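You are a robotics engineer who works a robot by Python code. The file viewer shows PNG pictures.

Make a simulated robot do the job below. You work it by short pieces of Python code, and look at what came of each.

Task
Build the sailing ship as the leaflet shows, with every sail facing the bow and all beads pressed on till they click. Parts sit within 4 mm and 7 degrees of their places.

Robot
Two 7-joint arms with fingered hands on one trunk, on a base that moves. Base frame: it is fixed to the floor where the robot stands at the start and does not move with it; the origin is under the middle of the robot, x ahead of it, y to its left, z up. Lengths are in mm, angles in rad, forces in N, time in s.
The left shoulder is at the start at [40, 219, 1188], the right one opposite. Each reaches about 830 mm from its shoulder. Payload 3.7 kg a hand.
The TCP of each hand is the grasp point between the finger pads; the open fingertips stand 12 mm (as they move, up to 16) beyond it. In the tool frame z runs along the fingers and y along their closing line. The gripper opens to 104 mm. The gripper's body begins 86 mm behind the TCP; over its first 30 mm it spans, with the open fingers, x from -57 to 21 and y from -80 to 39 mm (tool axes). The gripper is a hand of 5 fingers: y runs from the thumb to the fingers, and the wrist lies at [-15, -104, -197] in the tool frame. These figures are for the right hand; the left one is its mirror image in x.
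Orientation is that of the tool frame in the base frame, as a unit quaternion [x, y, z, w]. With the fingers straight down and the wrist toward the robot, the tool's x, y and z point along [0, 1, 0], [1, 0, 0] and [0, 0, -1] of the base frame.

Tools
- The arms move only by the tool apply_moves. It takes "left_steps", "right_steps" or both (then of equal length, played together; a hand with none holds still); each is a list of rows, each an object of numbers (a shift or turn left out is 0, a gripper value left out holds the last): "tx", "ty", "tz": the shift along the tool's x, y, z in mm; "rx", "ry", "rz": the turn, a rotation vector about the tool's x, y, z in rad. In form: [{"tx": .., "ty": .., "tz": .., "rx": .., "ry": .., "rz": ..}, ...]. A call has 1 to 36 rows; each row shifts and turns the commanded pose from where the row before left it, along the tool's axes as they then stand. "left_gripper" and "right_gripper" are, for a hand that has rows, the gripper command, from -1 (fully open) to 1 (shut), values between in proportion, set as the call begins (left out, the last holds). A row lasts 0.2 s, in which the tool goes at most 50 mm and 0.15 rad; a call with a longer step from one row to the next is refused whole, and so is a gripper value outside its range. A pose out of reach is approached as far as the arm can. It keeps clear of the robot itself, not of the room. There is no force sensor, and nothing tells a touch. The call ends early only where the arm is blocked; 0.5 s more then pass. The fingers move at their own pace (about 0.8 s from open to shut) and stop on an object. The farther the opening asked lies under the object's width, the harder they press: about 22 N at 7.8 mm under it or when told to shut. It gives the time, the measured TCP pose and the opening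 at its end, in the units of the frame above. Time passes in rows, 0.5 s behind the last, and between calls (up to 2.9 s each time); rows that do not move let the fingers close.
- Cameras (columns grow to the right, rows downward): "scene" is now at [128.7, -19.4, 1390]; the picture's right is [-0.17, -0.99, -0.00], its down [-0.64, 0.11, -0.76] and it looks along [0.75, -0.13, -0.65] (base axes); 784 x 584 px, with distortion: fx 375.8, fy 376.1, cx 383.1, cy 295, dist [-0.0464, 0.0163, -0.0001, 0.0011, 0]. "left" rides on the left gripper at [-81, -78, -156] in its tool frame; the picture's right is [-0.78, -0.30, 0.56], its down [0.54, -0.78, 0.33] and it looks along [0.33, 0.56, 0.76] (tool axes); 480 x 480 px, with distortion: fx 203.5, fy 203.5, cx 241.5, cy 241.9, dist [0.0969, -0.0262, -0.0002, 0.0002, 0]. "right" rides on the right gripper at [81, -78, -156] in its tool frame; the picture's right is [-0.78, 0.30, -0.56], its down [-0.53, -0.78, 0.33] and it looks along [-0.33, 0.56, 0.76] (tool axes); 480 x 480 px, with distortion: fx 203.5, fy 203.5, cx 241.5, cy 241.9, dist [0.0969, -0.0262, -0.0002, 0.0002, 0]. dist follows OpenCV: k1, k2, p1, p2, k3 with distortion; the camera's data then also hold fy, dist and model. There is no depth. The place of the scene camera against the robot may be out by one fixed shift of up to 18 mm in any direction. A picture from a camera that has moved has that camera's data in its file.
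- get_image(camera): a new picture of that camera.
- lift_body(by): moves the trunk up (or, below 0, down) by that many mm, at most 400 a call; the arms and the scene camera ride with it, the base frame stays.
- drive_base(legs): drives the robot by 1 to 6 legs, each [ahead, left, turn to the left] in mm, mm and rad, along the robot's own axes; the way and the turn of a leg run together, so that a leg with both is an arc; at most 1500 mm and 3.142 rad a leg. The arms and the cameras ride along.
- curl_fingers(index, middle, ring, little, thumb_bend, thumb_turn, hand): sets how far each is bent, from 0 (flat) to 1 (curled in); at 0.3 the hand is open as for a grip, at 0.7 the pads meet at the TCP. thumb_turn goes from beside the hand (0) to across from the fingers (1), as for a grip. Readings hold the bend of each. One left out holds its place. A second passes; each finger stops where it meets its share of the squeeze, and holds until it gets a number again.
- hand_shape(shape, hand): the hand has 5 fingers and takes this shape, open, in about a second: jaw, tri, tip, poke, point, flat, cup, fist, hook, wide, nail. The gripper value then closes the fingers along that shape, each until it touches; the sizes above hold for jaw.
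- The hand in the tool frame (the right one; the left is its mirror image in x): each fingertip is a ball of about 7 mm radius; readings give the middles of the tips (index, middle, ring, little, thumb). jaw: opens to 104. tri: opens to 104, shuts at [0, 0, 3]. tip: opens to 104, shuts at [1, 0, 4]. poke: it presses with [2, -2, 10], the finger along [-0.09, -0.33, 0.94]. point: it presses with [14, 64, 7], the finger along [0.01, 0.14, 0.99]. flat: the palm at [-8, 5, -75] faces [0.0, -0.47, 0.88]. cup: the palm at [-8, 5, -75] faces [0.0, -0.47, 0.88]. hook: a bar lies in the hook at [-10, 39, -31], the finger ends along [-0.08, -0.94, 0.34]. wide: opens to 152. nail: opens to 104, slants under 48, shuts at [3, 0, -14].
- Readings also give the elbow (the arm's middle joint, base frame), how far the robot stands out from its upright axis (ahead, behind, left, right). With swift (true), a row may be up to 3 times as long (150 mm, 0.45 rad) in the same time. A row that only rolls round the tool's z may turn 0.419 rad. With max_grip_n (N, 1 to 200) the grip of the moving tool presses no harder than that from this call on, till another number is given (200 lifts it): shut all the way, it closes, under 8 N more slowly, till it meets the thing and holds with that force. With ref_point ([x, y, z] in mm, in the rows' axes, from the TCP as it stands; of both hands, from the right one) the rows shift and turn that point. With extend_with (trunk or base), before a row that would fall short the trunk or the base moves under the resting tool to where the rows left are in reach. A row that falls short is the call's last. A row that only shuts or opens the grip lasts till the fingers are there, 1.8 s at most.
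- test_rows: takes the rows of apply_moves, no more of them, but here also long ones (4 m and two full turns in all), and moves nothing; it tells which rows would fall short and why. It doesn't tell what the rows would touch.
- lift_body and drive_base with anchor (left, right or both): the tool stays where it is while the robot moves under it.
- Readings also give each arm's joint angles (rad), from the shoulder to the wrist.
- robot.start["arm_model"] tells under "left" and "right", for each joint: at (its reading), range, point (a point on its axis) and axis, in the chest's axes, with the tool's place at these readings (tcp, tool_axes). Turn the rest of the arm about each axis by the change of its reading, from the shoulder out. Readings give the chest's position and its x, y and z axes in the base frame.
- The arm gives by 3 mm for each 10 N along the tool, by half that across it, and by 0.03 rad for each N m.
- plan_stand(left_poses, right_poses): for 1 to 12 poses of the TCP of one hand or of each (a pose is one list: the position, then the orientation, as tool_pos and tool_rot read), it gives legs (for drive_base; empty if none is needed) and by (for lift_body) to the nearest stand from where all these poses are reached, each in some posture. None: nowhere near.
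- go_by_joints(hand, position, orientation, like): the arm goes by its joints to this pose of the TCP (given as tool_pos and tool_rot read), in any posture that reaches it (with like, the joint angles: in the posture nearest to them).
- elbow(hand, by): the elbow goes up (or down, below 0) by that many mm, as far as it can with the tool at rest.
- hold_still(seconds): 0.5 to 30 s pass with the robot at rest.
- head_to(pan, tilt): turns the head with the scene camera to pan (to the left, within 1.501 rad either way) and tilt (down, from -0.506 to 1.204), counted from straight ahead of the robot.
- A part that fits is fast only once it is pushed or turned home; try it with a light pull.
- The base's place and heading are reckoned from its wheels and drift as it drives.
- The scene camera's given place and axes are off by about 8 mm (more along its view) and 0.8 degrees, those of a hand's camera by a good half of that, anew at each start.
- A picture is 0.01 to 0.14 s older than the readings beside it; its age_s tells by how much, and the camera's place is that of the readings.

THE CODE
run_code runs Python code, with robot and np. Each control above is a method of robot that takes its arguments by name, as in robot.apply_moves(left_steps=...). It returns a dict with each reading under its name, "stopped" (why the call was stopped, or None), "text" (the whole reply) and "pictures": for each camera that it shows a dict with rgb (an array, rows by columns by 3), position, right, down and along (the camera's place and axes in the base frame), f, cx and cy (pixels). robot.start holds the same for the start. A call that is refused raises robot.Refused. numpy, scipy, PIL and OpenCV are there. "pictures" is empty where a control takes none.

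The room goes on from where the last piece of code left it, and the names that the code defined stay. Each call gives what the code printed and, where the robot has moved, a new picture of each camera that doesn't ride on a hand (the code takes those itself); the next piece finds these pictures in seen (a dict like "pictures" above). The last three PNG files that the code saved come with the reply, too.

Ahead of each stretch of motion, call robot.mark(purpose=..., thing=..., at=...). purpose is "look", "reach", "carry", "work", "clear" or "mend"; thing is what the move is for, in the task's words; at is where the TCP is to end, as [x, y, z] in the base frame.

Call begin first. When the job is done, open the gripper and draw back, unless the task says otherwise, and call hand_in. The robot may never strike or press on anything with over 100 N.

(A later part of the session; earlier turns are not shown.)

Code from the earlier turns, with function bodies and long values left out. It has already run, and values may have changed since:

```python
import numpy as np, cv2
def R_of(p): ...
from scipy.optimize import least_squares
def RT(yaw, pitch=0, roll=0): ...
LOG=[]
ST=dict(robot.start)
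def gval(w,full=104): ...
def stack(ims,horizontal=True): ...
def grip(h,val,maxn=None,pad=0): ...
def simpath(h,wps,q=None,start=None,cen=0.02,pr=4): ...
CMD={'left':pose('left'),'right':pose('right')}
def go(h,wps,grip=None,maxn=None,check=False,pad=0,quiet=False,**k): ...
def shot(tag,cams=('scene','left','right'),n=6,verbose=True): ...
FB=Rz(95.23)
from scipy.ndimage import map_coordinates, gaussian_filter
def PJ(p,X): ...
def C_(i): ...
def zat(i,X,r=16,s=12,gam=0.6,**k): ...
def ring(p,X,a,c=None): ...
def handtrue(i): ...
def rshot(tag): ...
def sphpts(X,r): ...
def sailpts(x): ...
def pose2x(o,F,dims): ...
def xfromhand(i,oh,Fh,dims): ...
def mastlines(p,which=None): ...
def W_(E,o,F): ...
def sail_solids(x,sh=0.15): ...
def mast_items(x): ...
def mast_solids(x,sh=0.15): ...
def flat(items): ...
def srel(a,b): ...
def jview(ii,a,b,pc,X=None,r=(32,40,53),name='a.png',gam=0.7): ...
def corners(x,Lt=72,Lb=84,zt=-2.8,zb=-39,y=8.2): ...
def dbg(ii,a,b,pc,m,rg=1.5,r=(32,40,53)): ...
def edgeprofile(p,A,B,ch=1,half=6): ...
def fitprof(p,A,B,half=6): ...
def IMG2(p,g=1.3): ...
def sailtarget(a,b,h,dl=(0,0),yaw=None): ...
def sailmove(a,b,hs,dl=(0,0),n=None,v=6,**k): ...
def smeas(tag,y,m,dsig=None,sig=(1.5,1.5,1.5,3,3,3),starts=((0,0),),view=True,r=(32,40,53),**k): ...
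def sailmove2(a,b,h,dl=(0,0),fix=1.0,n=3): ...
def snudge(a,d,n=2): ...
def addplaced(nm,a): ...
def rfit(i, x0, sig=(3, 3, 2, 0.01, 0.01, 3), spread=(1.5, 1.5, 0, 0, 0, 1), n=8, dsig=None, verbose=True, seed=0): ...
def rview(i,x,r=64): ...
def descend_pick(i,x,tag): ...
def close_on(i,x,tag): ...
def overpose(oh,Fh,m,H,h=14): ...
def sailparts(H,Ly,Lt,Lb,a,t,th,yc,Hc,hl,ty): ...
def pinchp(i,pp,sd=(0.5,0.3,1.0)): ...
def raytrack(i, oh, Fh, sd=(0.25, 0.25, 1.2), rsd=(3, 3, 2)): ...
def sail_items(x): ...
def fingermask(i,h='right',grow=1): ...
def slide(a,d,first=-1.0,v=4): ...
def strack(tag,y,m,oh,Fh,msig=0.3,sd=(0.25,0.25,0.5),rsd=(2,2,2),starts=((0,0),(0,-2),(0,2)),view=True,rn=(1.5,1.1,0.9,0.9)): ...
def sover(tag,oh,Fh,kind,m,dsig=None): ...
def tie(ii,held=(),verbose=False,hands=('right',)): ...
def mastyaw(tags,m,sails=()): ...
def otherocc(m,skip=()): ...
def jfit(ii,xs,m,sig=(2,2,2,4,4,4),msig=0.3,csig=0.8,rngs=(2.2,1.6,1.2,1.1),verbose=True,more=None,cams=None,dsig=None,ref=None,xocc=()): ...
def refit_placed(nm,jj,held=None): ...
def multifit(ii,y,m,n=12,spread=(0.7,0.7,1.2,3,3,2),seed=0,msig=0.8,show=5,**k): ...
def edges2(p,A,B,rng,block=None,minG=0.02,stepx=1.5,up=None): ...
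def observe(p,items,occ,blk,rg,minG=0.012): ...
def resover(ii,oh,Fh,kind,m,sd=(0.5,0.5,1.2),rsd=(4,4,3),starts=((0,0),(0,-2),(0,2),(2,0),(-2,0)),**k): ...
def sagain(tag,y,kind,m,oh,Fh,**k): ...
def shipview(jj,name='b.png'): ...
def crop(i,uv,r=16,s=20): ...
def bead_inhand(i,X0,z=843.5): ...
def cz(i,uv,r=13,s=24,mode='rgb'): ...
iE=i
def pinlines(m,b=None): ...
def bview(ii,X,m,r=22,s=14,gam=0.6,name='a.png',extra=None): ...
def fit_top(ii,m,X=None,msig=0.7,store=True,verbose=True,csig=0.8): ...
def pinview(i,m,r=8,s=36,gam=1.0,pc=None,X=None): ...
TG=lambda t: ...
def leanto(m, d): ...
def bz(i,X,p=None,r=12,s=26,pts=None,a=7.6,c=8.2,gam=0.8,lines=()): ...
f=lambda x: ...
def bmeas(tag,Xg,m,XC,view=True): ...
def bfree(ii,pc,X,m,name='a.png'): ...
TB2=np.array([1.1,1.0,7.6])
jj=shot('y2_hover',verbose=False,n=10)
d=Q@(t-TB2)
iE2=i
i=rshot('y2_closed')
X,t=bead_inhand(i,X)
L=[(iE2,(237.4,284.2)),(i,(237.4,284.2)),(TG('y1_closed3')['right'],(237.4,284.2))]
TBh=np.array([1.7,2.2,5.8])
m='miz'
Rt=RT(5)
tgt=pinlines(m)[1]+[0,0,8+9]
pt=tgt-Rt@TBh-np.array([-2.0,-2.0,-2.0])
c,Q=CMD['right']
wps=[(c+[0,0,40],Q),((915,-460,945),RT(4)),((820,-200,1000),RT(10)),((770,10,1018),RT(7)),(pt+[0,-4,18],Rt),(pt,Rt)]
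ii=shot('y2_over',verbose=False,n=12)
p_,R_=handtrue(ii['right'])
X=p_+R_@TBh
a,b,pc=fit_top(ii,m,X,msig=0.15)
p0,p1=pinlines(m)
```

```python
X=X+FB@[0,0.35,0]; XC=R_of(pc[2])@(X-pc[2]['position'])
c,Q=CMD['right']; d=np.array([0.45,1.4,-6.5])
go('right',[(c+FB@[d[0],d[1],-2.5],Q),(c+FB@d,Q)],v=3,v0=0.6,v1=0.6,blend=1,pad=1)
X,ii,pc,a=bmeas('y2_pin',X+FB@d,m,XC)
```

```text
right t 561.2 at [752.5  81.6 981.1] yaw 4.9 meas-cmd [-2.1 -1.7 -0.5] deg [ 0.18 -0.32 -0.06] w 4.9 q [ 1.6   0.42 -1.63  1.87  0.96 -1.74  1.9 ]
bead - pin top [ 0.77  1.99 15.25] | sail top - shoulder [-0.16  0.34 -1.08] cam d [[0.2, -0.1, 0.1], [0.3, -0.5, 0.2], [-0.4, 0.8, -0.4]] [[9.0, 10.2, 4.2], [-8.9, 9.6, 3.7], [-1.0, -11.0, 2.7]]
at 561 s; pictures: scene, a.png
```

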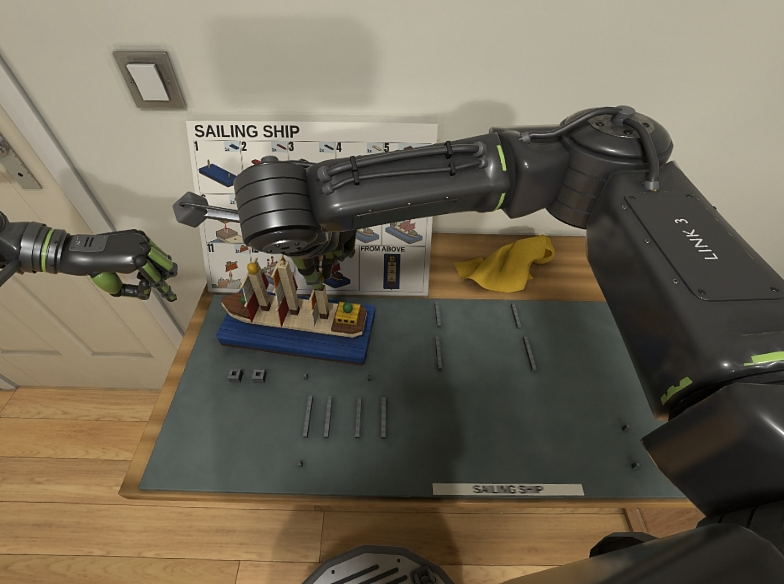

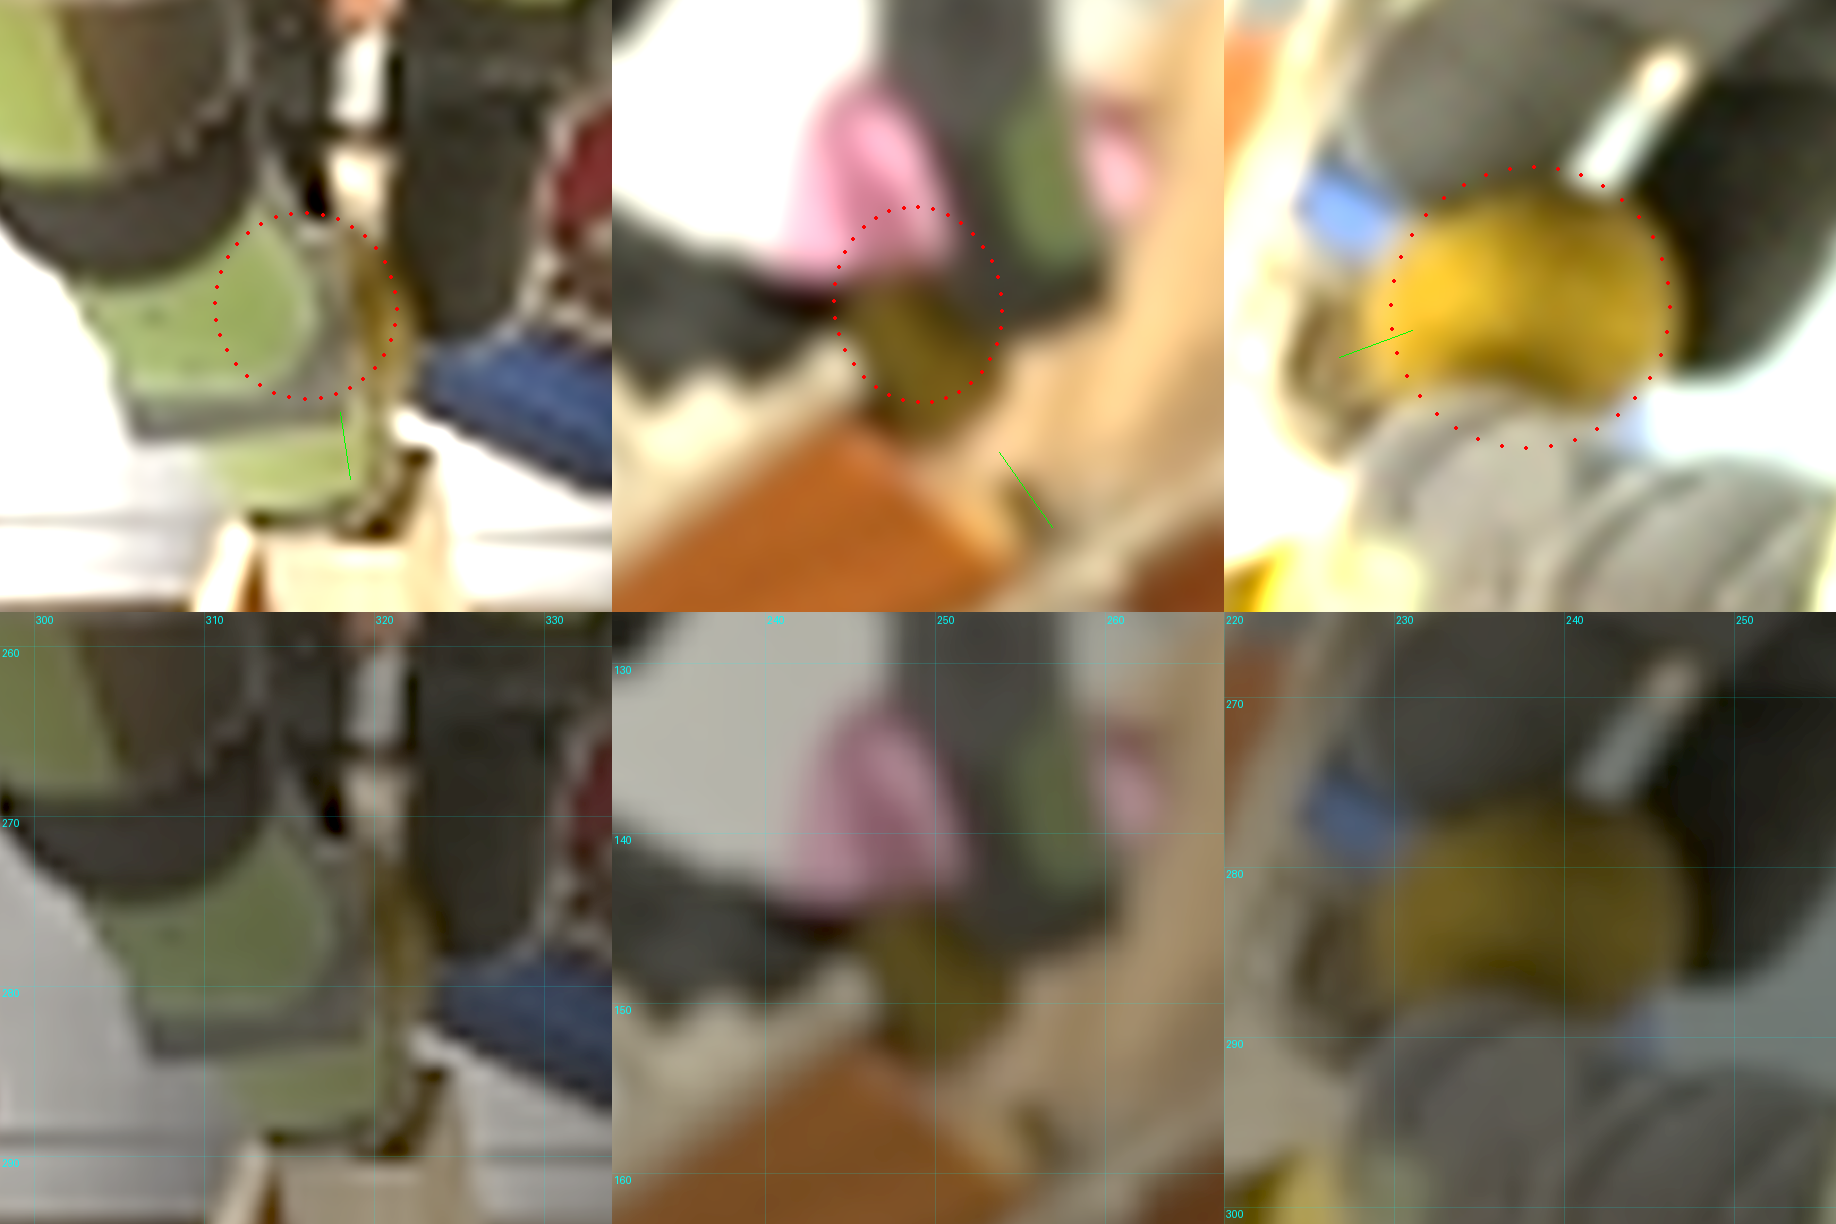

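```python
def greenpad(i,p,Xp,r):
    A=np.asarray(LOG[i].get('f32',LOG[i]['rgb']),float); A=A/255 if A.max()>2 else A
    uv=PJ(p,Xp)[0]; yy,xx=np.mgrid[:A.shape[0],:A.shape[1]]
    ch=(A[...,1]-0.5*(A[...,0]+A[...,2]))/(A.sum(-1)+0.05); ch2=(A[...,1]-A[...,0])/(A.sum(-1)+0.05)
    for _ in range(3):
        w=np.clip((ch-0.035)/0.03,0,1)*np.clip((ch2-0.0)/0.015,0,1)*(((xx-uv[0])**2+(yy-uv[1])**2)<r*r)
        uv=np.array([(w*xx).sum(),(w*yy).sum()])/w.sum()
    return uv,w.sum()
import cv2
def tshift(i0,i1,c,half,g):
    # robust shift of the hand's patch between two pictures of one camera
    f=lambda i:(lambda A:A/255 if A.max()>2 else A)(np.asarray(LOG[i].get('f32',LOG[i]['rgb']),float))
    A,B=f(i0),f(i1); u=np.arange(-half[0],half[0]+.1,0.5); v=np.arange(-half[1],half[1]+.1,0.5); U,V=np.meshgrid(c[0]+u,c[1]+v)
    sm=lambda I,du,dv:np.stack([map_coordinates(I[...,k],[V+dv,U+du],order=1) for k in range(3)],-1)**0.5
    T=sm(A,0,0); best=None
    def res(z): return ((sm(B,z[0],z[1])*z[2]-T)/0.012).ravel()
    for s in ((0,0),(1,0),(-1,0),(0,1),(0,-1)):
        R=least_squares(res,np.r_[np.array(g)+s,1],loss='cauchy',diff_step=None,x_scale=[1,1,0.05])
        if best is None or R.cost<best.cost: best=R
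    return best.x[:2],best.cost/T.size
def handmove(S0,pc0,S1,pc1,X0,dguess,XC,verbose=True):
    # displacement of the held bead from picture set 0 to 1: thumb patches in scene and left, the ray in right
    p_,R_=handtrue(S0['right']); obs=[]
    for k,(nm,off,half) in enumerate((('scene',[1,-24,-4],(7,9)),('left',[0,-12,-10],(6,8)))):
        P=X0+R_@np.array(off,float); c=PJ(pc0[k],P)[0]; g=PJ(pc1[k],P+dguess)[0]-c
        sh,cost=tshift(S0[nm],S1[nm],c,half,g); obs.append((pc1[k],P,c+sh))
        if verbose: print(nm,np.round(c,1),'shift',np.round(sh,2),'guess',np.round(g,2),'cost %.2f'%cost)
    uvr=PJ(pc1[2],pc1[2]['position']+R_of(pc1[2]).T@XC)[0]
    def f(d,wr=1): return np.concatenate([(PJ(p,P+d)[0]-o)/0.2 for p,P,o in obs]+[wr*(PJ(pc1[2],X0+d)[0]-uvr)/0.4])
    d=least_squares(f,dguess).x; d2=least_squares(lambda d:f(d,0),dguess).x
    if verbose: print('move',np.round(FB.T@d,2),'without right',np.round(FB.T@d2,2),'res',np.round(f(d),1))
    return d
S0=TG('y2_over'); S0={k:S0[k] for k in ('scene','left','right')}
p_,R_=handtrue(S0['right']); X0=p_+R_@TBh+FB@[0,0.35,0]
pcs0=[C_(k) for k in S0.values()]; pcs1=[C_(k) for k in ii.values()]
dm=handmove(S0,pcs0,ii,pcs1,X0,FB@np.array([0,1.4,-5.7]),XC)
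X=X0+dm; print(np.round(FB.T@(X0-p1),2),np.round(FB.T@(X-p1),2))
stack([stack([bz(i_,X_,p,r=18,s=17,lines=[[p0,p1]],pts=np.zeros((0,2))) for i_,p in zip(S_.values(),pp)]) for S_,pp,X_ in ((S0,pcs0,X0),(ii,pcs1,X))],horizontal=False).save('a.png')
```

```text
scene [312.9 283.9] shift [-0.14  3.85] guess [0.15 3.49] cost 0.87
left [249.2 135.4] shift [3.4  2.51] guess [2.93 2.79] cost 0.58
move [ 0.06  1.91 -5.6 ] without right [ 0.18  2.25 -5.69] res [ 0.7 -0.7 -1.3  0.2 -1.7  2.1]
[-0.45 -1.43 17.29] [-0.39  0.48 11.69]
at 561 s; pictures: a.png
```

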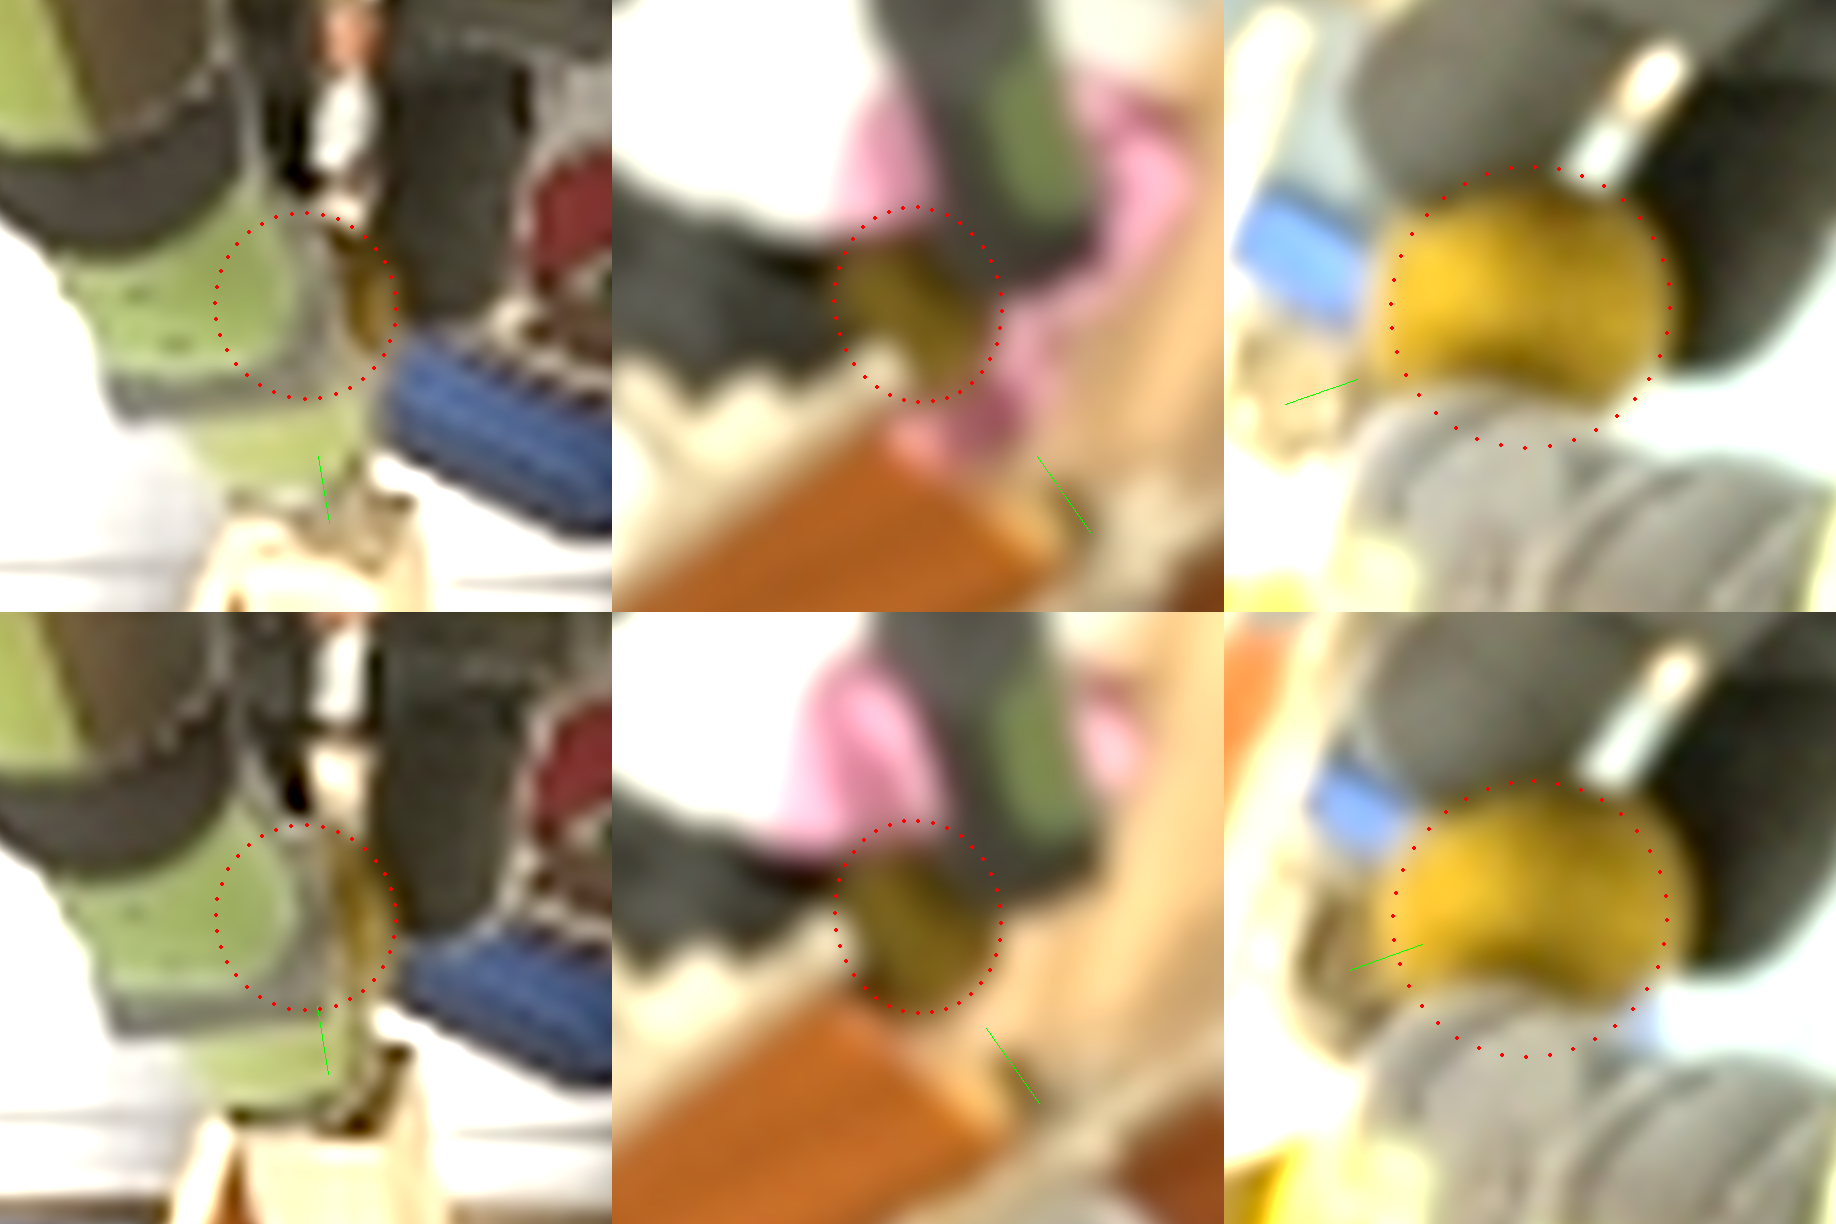

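```python
S1=ii; X1b=X.copy()
c,Q=CMD['right']; d=np.array([0.4,-0.15,-7.8])
go('right',[(c+FB@[d[0],d[1],-0.8],Q),(c+FB@d,Q)],v=1.6,v0=0.6,v1=0.6,blend=1,pad=1)
print([ST['right_fingertips'][k] for k in (0,1,4)],ST['right_width'])
ii=shot('y2_in',verbose=False,n=12); tie(ii,[sphpts(X1b+FB@d,11)])
pcs0=[C_(k) for k in S1.values()]; pcs1=[C_(k) for k in ii.values()]
dm=handmove(S1,pcs0,ii,pcs1,X1b,FB@d,XC); X=X1b+dm; print(np.round(FB.T@(X-p1),2))
stack([stack([bz(i_,X_,p,r=18,s=17,lines=[[p0,p1]],pts=np.zeros((0,2))) for i_,p in zip(S_.values(),pp)]) for S_,pp,X_ in ((S1,pcs0,X1b),(ii,pcs1,X))],horizontal=False).save('a.png')
stack([crop(k['right'],(237,285),30,14) for k in (S1,ii)]).save('b.png')
```

```text
right t 562.8 at [752.3  82.4 973.1] yaw 4.9 meas-cmd [-2.4 -1.3 -0.7] deg [ 0.18 -0.32 -0.06] w 3.8 q [ 1.59  0.42 -1.66  1.87  0.95 -1.72  1.91]
[[8.8, 10.6, 5.6], [-8.7, 9.2, 3.1], [-0.7, -12.7, 3.5]] 3.8
scene [312.7 287.6] shift [0.48 5.23] guess [0.76 4.92] cost 1.07
left [252.3 138. ] shift [3.16 4.86] guess [2.85 4.65] cost 0.54
move [ 0.66 -0.23 -8.12] without right [ 0.77  0.2  -8.21] res [ 0.7 -1.1 -1.4  0.4 -1.8  2.7]
[0.27 0.25 3.58]
at 563 s; pictures: scene, a.png, b.png
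```

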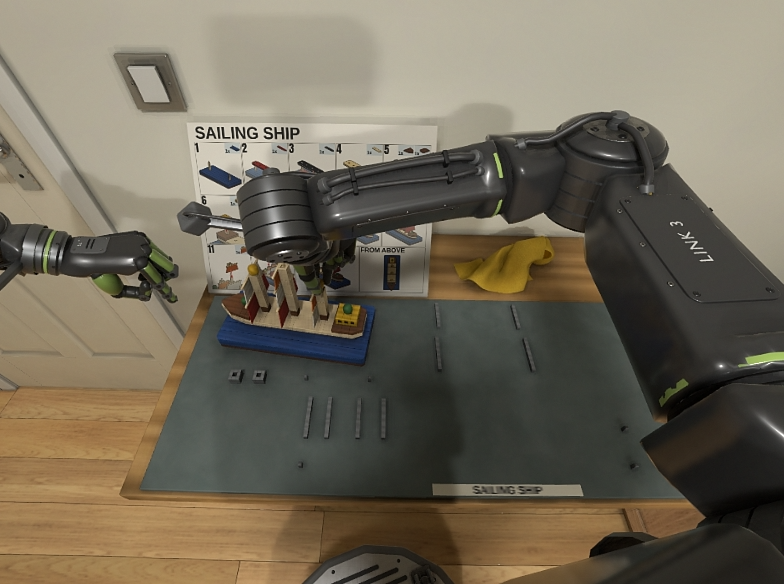

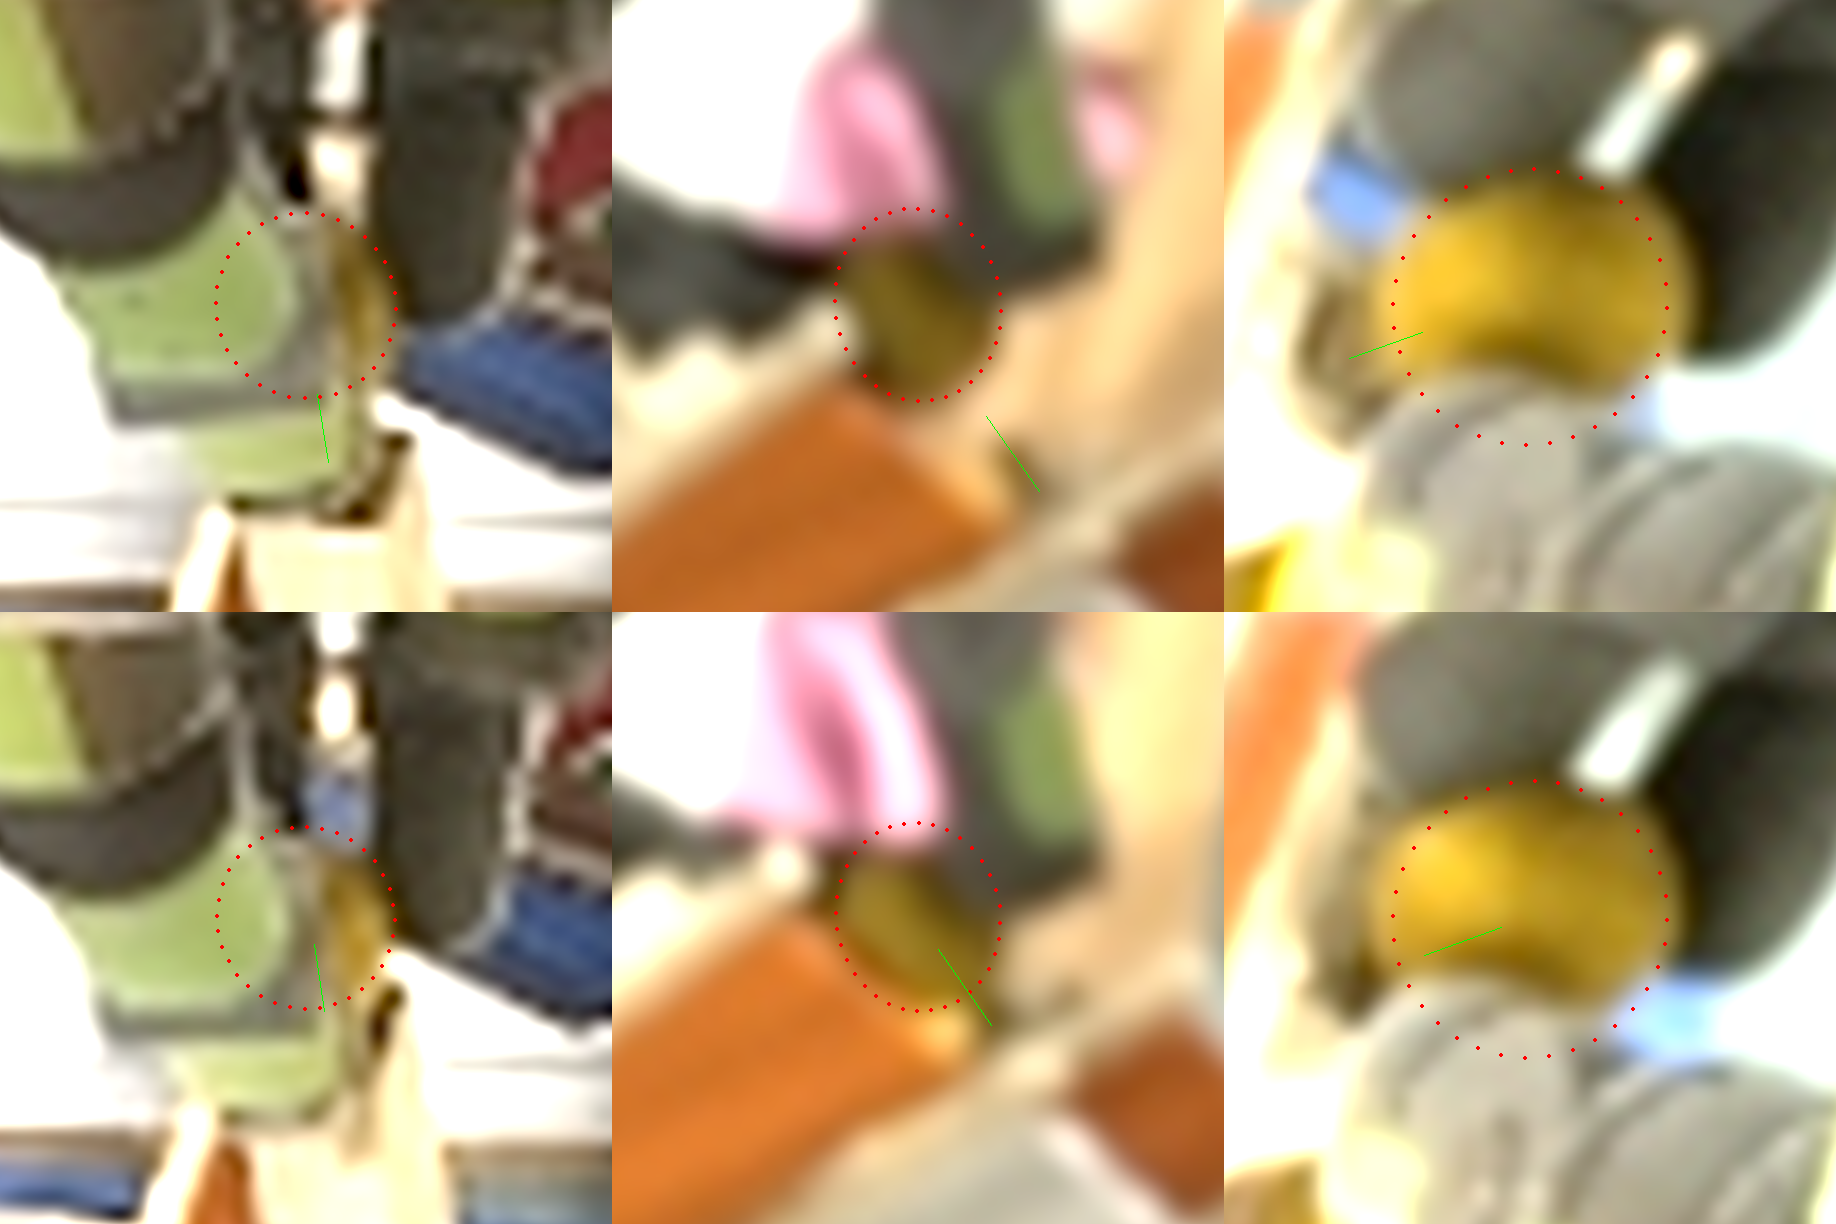

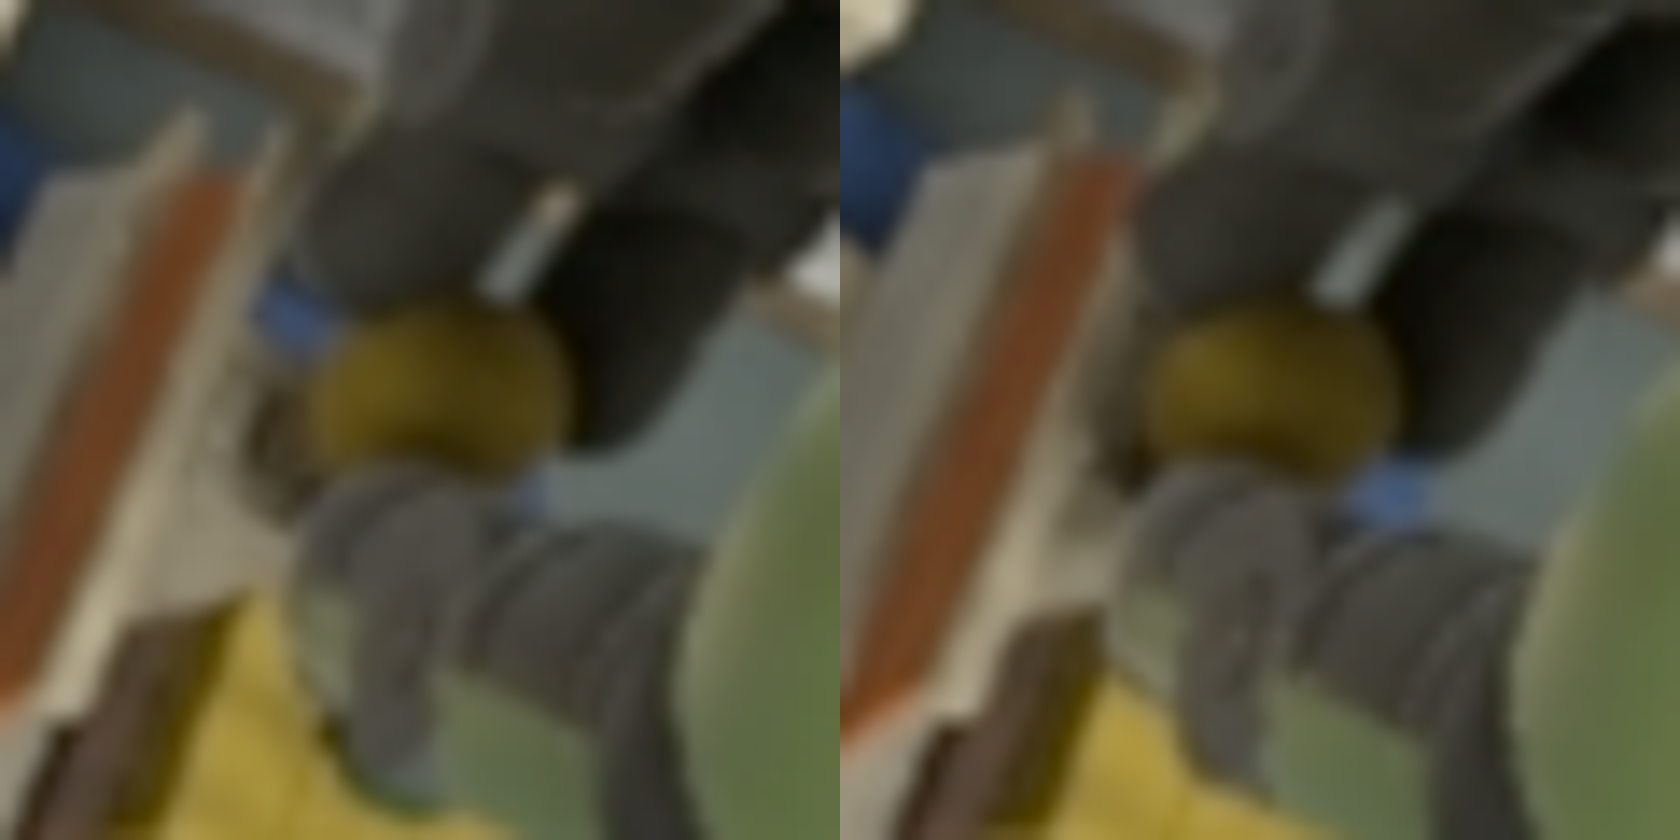

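```python
c,Q=CMD['right']
go('right',[(c+FB@[0,0,-2.0],Q)],n=2,v0=1,v1=1,blend=1)
pn=c+FB@[-0.7,1.6,11.9]
robot.mark(purpose='work',thing='yellow bead',at=[float(v) for v in pn-[0,0,19]])
grip('right',gval(24),pad=0)
c,Q=CMD['right']
go('right',[(c+[0,0,8],Q),(pn,Q)],v=6,blend=2,pad=1)
Xd=pinlines(m)[1]+[0,0,0.0]
ii=shot('y2_rel',verbose=False,n=12); tie(ii,[sphpts(Xd,11)])
a,b,pc=fit_top(ii,m,Xd,msig=0.15,verbose=False); print('sail top - shoulder',np.round(FB.T@(a[:3]-pinlines(m)[0]),2))
Xpre,tpre=bfree(ii,pc,Xd,m); iipre=ii; apre=a.copy()
```

```text
right t 563.4 at [751.2  83.7 971.3] yaw 4.9 meas-cmd [-3.5  0.  -0.5] deg [ 0.18 -0.32 -0.06] w 4.6 q [ 1.58  0.42 -1.66  1.87  0.94 -1.72  1.92]
right [751.   83.7 971.3] yaw 4.9 z-axis [ 0.006  0.003 -1.   ] w 23.5 q [ 1.58  0.42 -1.66  1.87  0.94 -1.72  1.92] elbow [753.6, -214.1, 1196.4]
t 564.7 stopped None chest [295.0, -119.1, 1192.2]
[[8.6, 18.2, 3.7], [-9.0, 19.4, 3.9], [-24.9, -7.4, -56.9], [-37.1, -7.4, -63.3], [-0.4, -19.3, 2.6]]
right t 566.1 at [750.1  82.9 984.3] yaw 4.9 meas-cmd [-3.1  0.1 -1.4] deg [ 0.18 -0.32 -0.06] w 23.2 q [ 1.6   0.42 -1.64  1.87  0.97 -1.74  1.91]
sail top - shoulder [-0.08 -0.11 -1.07]
bead - pin top [-0.66 -0.6  -2.34] in hand [-0.05  5.36 27.32] [[319.32, 284.95, np.float64(0.22), 23], [253.88, 156.34, np.float64(-0.3), 29], [229.98, 284.72, np.float64(-0.08), 36]]
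at 566 s; pictures: scene, a.png
```

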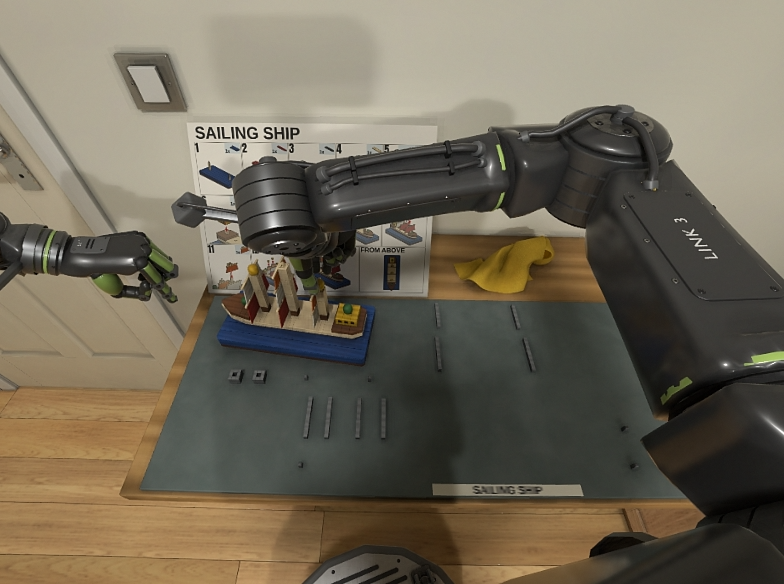

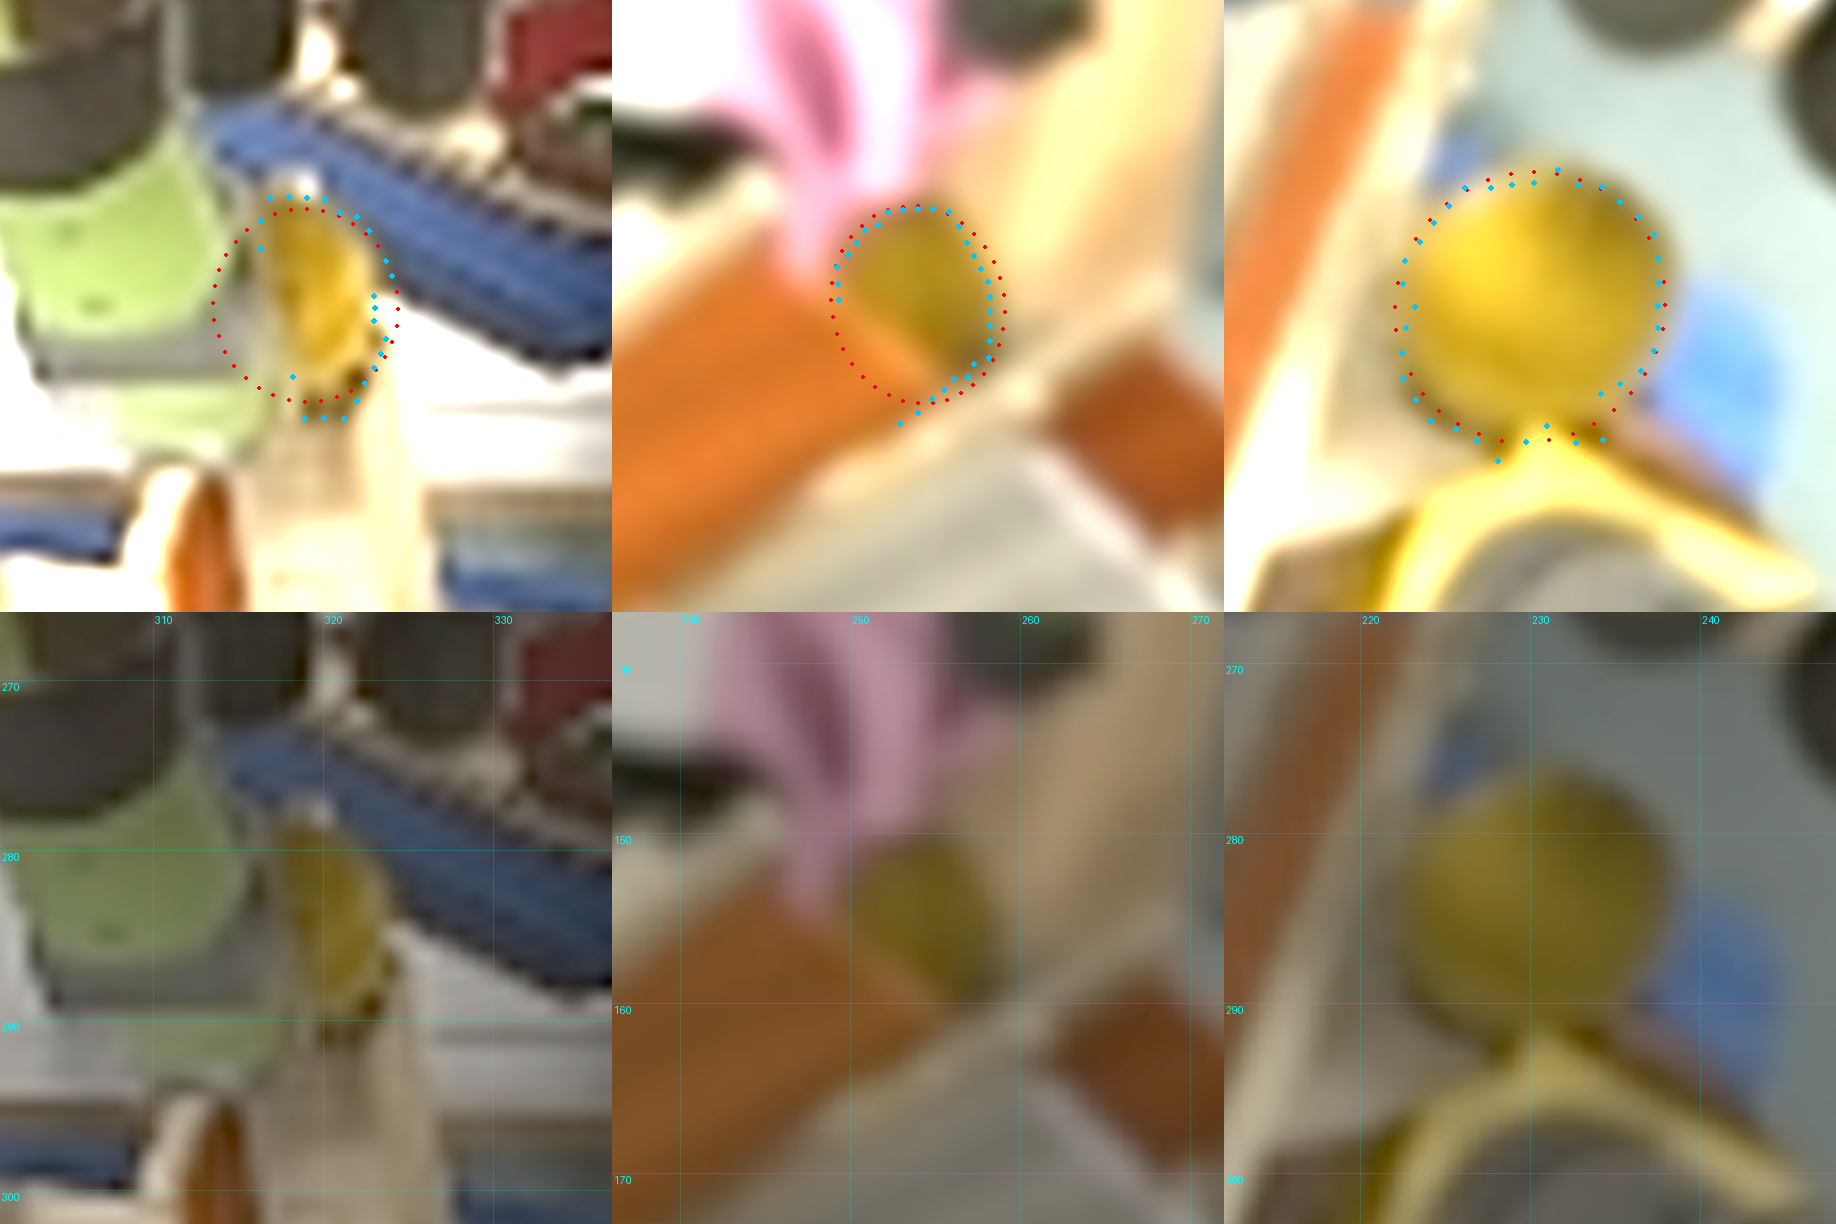

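```python
c,Q=CMD['right']; pn=c+FB@[0.1,-0.9,0]
go('right',[(pn,Q)],grip=gval(3),maxn=22,n=2,v0=1,v1=1,blend=1,pad=1); print(ST['right_fingertips'],ST['right_width'])
go('right',[(pn-[0,0,16.5],Q)],v=3.5,v0=0.8,v1=0.7,blend=1,pad=0); print(ST['right_fingertips'],ST['right_width'])
ii=shot('y2_press',verbose=False,n=6); tie(ii,[sphpts(Xd,11)])
stack([stack([zat(i_,Xd,r=24,s=13,gam=0.6,lines=[ring(C_(i_),Xpre+[0,0,1],7.6,8.2)]) for i_ in ii.values()]),stack([zat(i_,Xd-[0,0,40],r=78,s=4,gam=0.6) for i_ in ii.values()])],horizontal=False).save('a.png')
```

```text
right t 567.5 at [750.9  82.6 984.3] yaw 4.9 meas-cmd [-3.2 -0.4 -1.4] deg [ 0.18 -0.32 -0.06] w 1.4 q [ 1.6   0.42 -1.64  1.87  0.97 -1.74  1.9 ]
[[9.9, 8.3, 3.8], [-8.9, 8.9, 4.6], [-25.1, -7.1, -55.2], [-36.7, -8.3, -61.9], [0.0, -9.4, 2.7]] 1.4
right t 569.2 at [751.5  82.9 970.5] yaw 4.9 meas-cmd [-2.6 -0.1  1.3] deg [ 0.34 -0.47 -0.06] w 5.1 q [ 1.58  0.42 -1.65  1.87  0.93 -1.73  1.92]
[[9.0, 10.1, 4.6], [-8.9, 8.9, 4.6], [-25.1, -7.1, -55.2], [-36.7, -8.3, -61.9], [-0.5, -11.6, 2.5]] 5.1
at 569 s; pictures: scene, a.png
```

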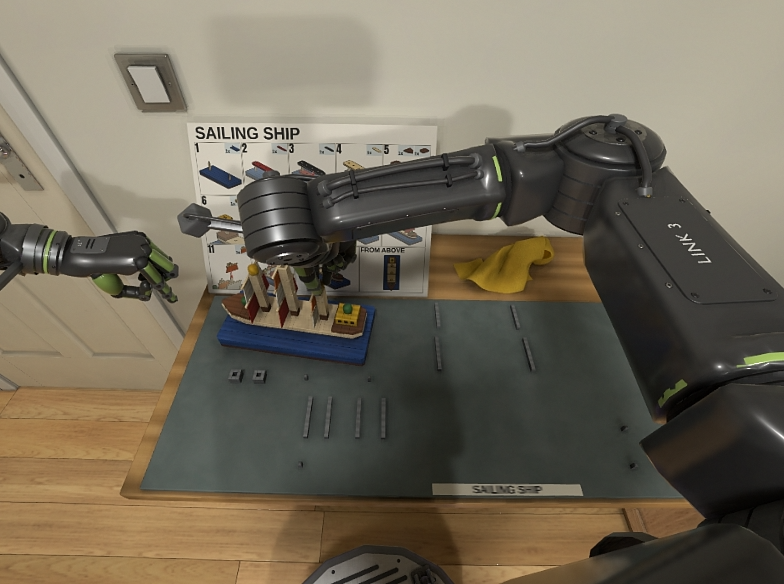

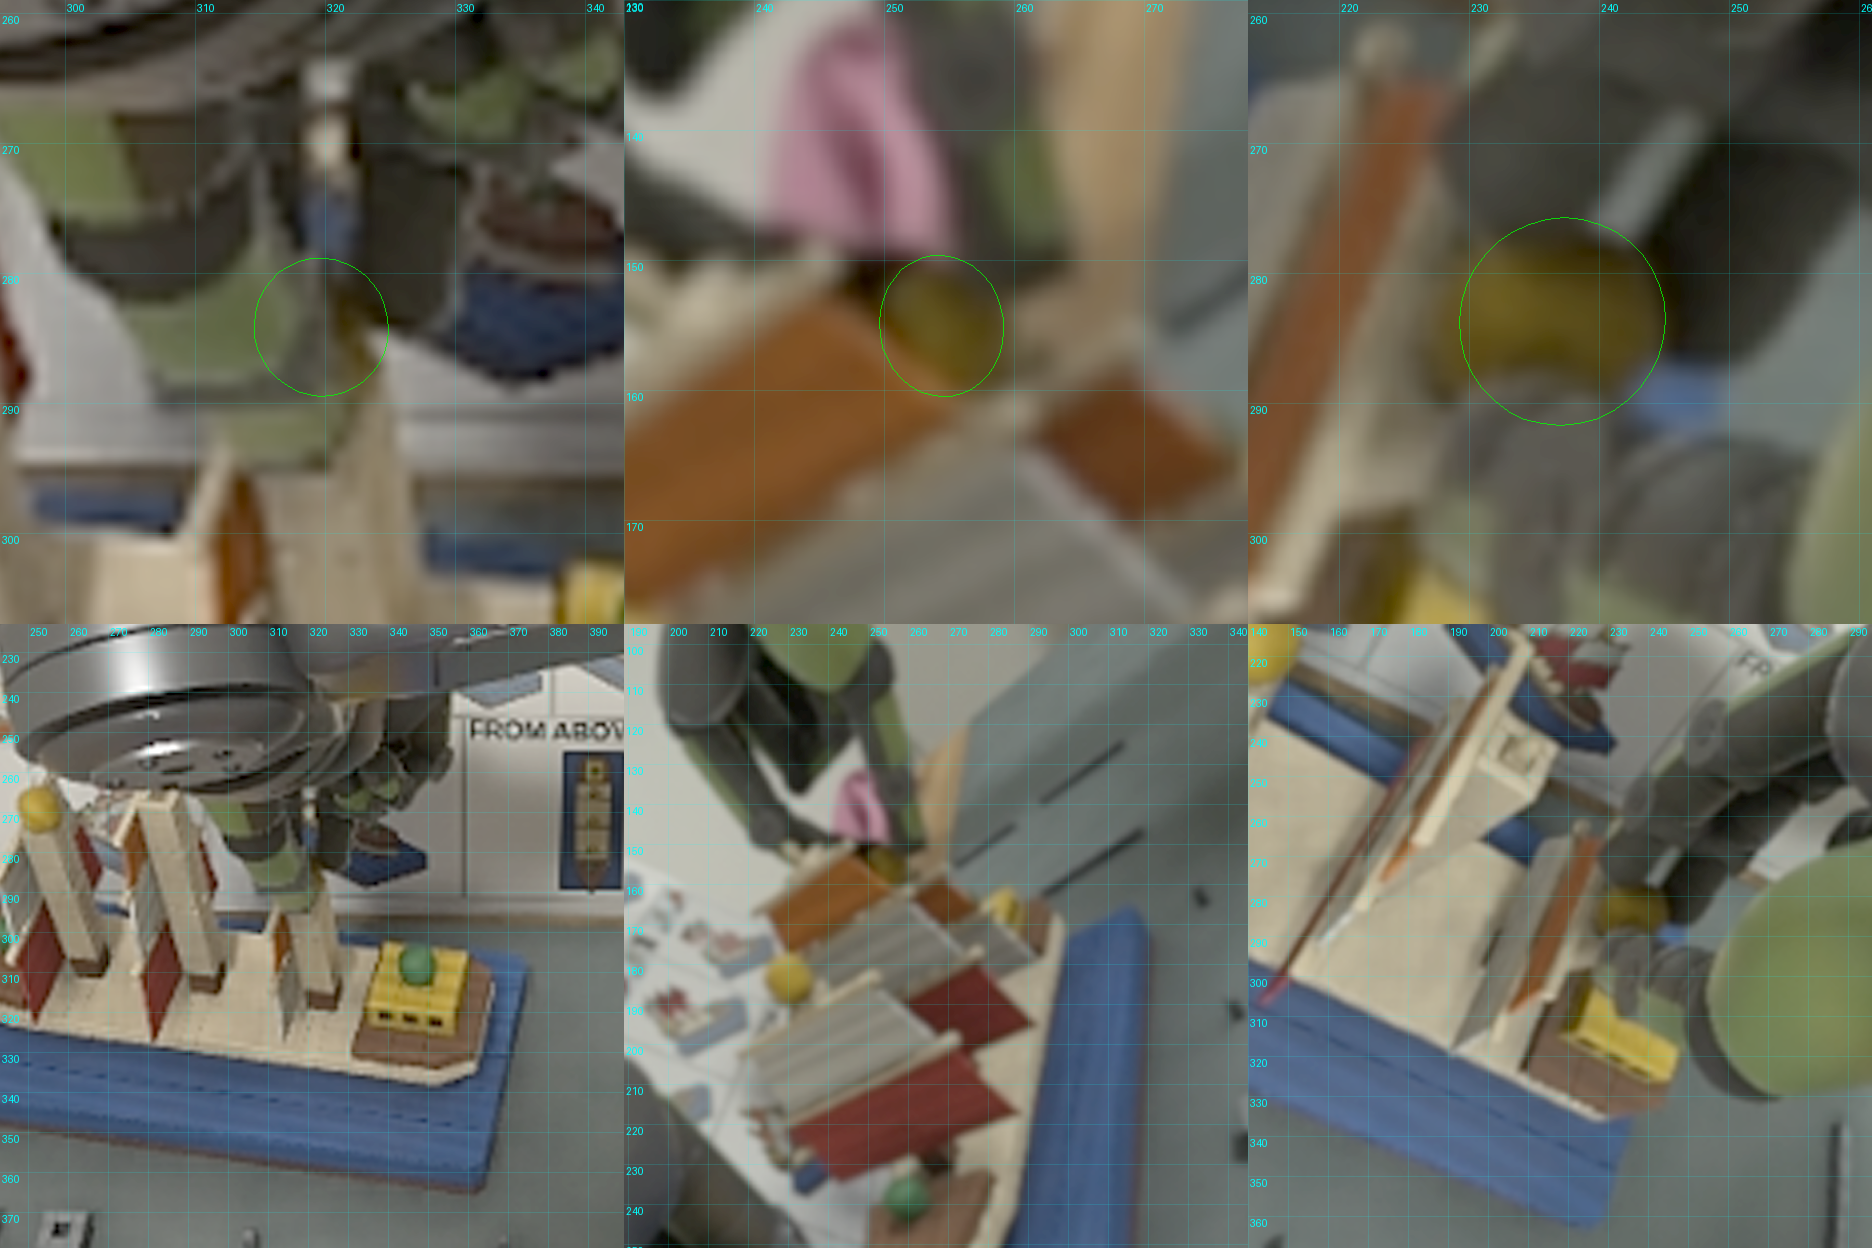

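```python
c,Q=CMD['right']
go('right',[(c-[0,0,5],Q)],grip=1.0,maxn=22,n=3,v0=1,v1=1,blend=1,pad=1); print(ST['right_fingertips'],ST['right_width'])
ii=shot('y2_press2',verbose=False,n=6); tie(ii,[sphpts(Xd,11)])
stack([stack([zat(i_,Xd,r=24,s=13,gam=0.6,lines=[ring(C_(i_),Xpre+[0,0,1],7.6,8.2)]) for i_ in ii.values()]),stack([zat(i_,Xd-[0,0,40],r=78,s=4,gam=0.6) for i_ in ii.values()])],horizontal=False).save('a.png')
```

```text
right t 570.3 at [752.   83.  971.3] yaw 4.9 meas-cmd [-2.1 -0.   7.1] deg [ 0.44 -0.87 -0.06] w 4.8 q [ 1.57  0.42 -1.65  1.87  0.92 -1.73  1.92]
[[9.2, 9.7, 3.5], [-9.9, 8.5, 2.3], [-24.6, -5.5, -64.1], [-35.9, -7.3, -68.8], [-0.2, -9.1, 2.0]] 4.8
at 570 s; pictures: scene, a.png
```

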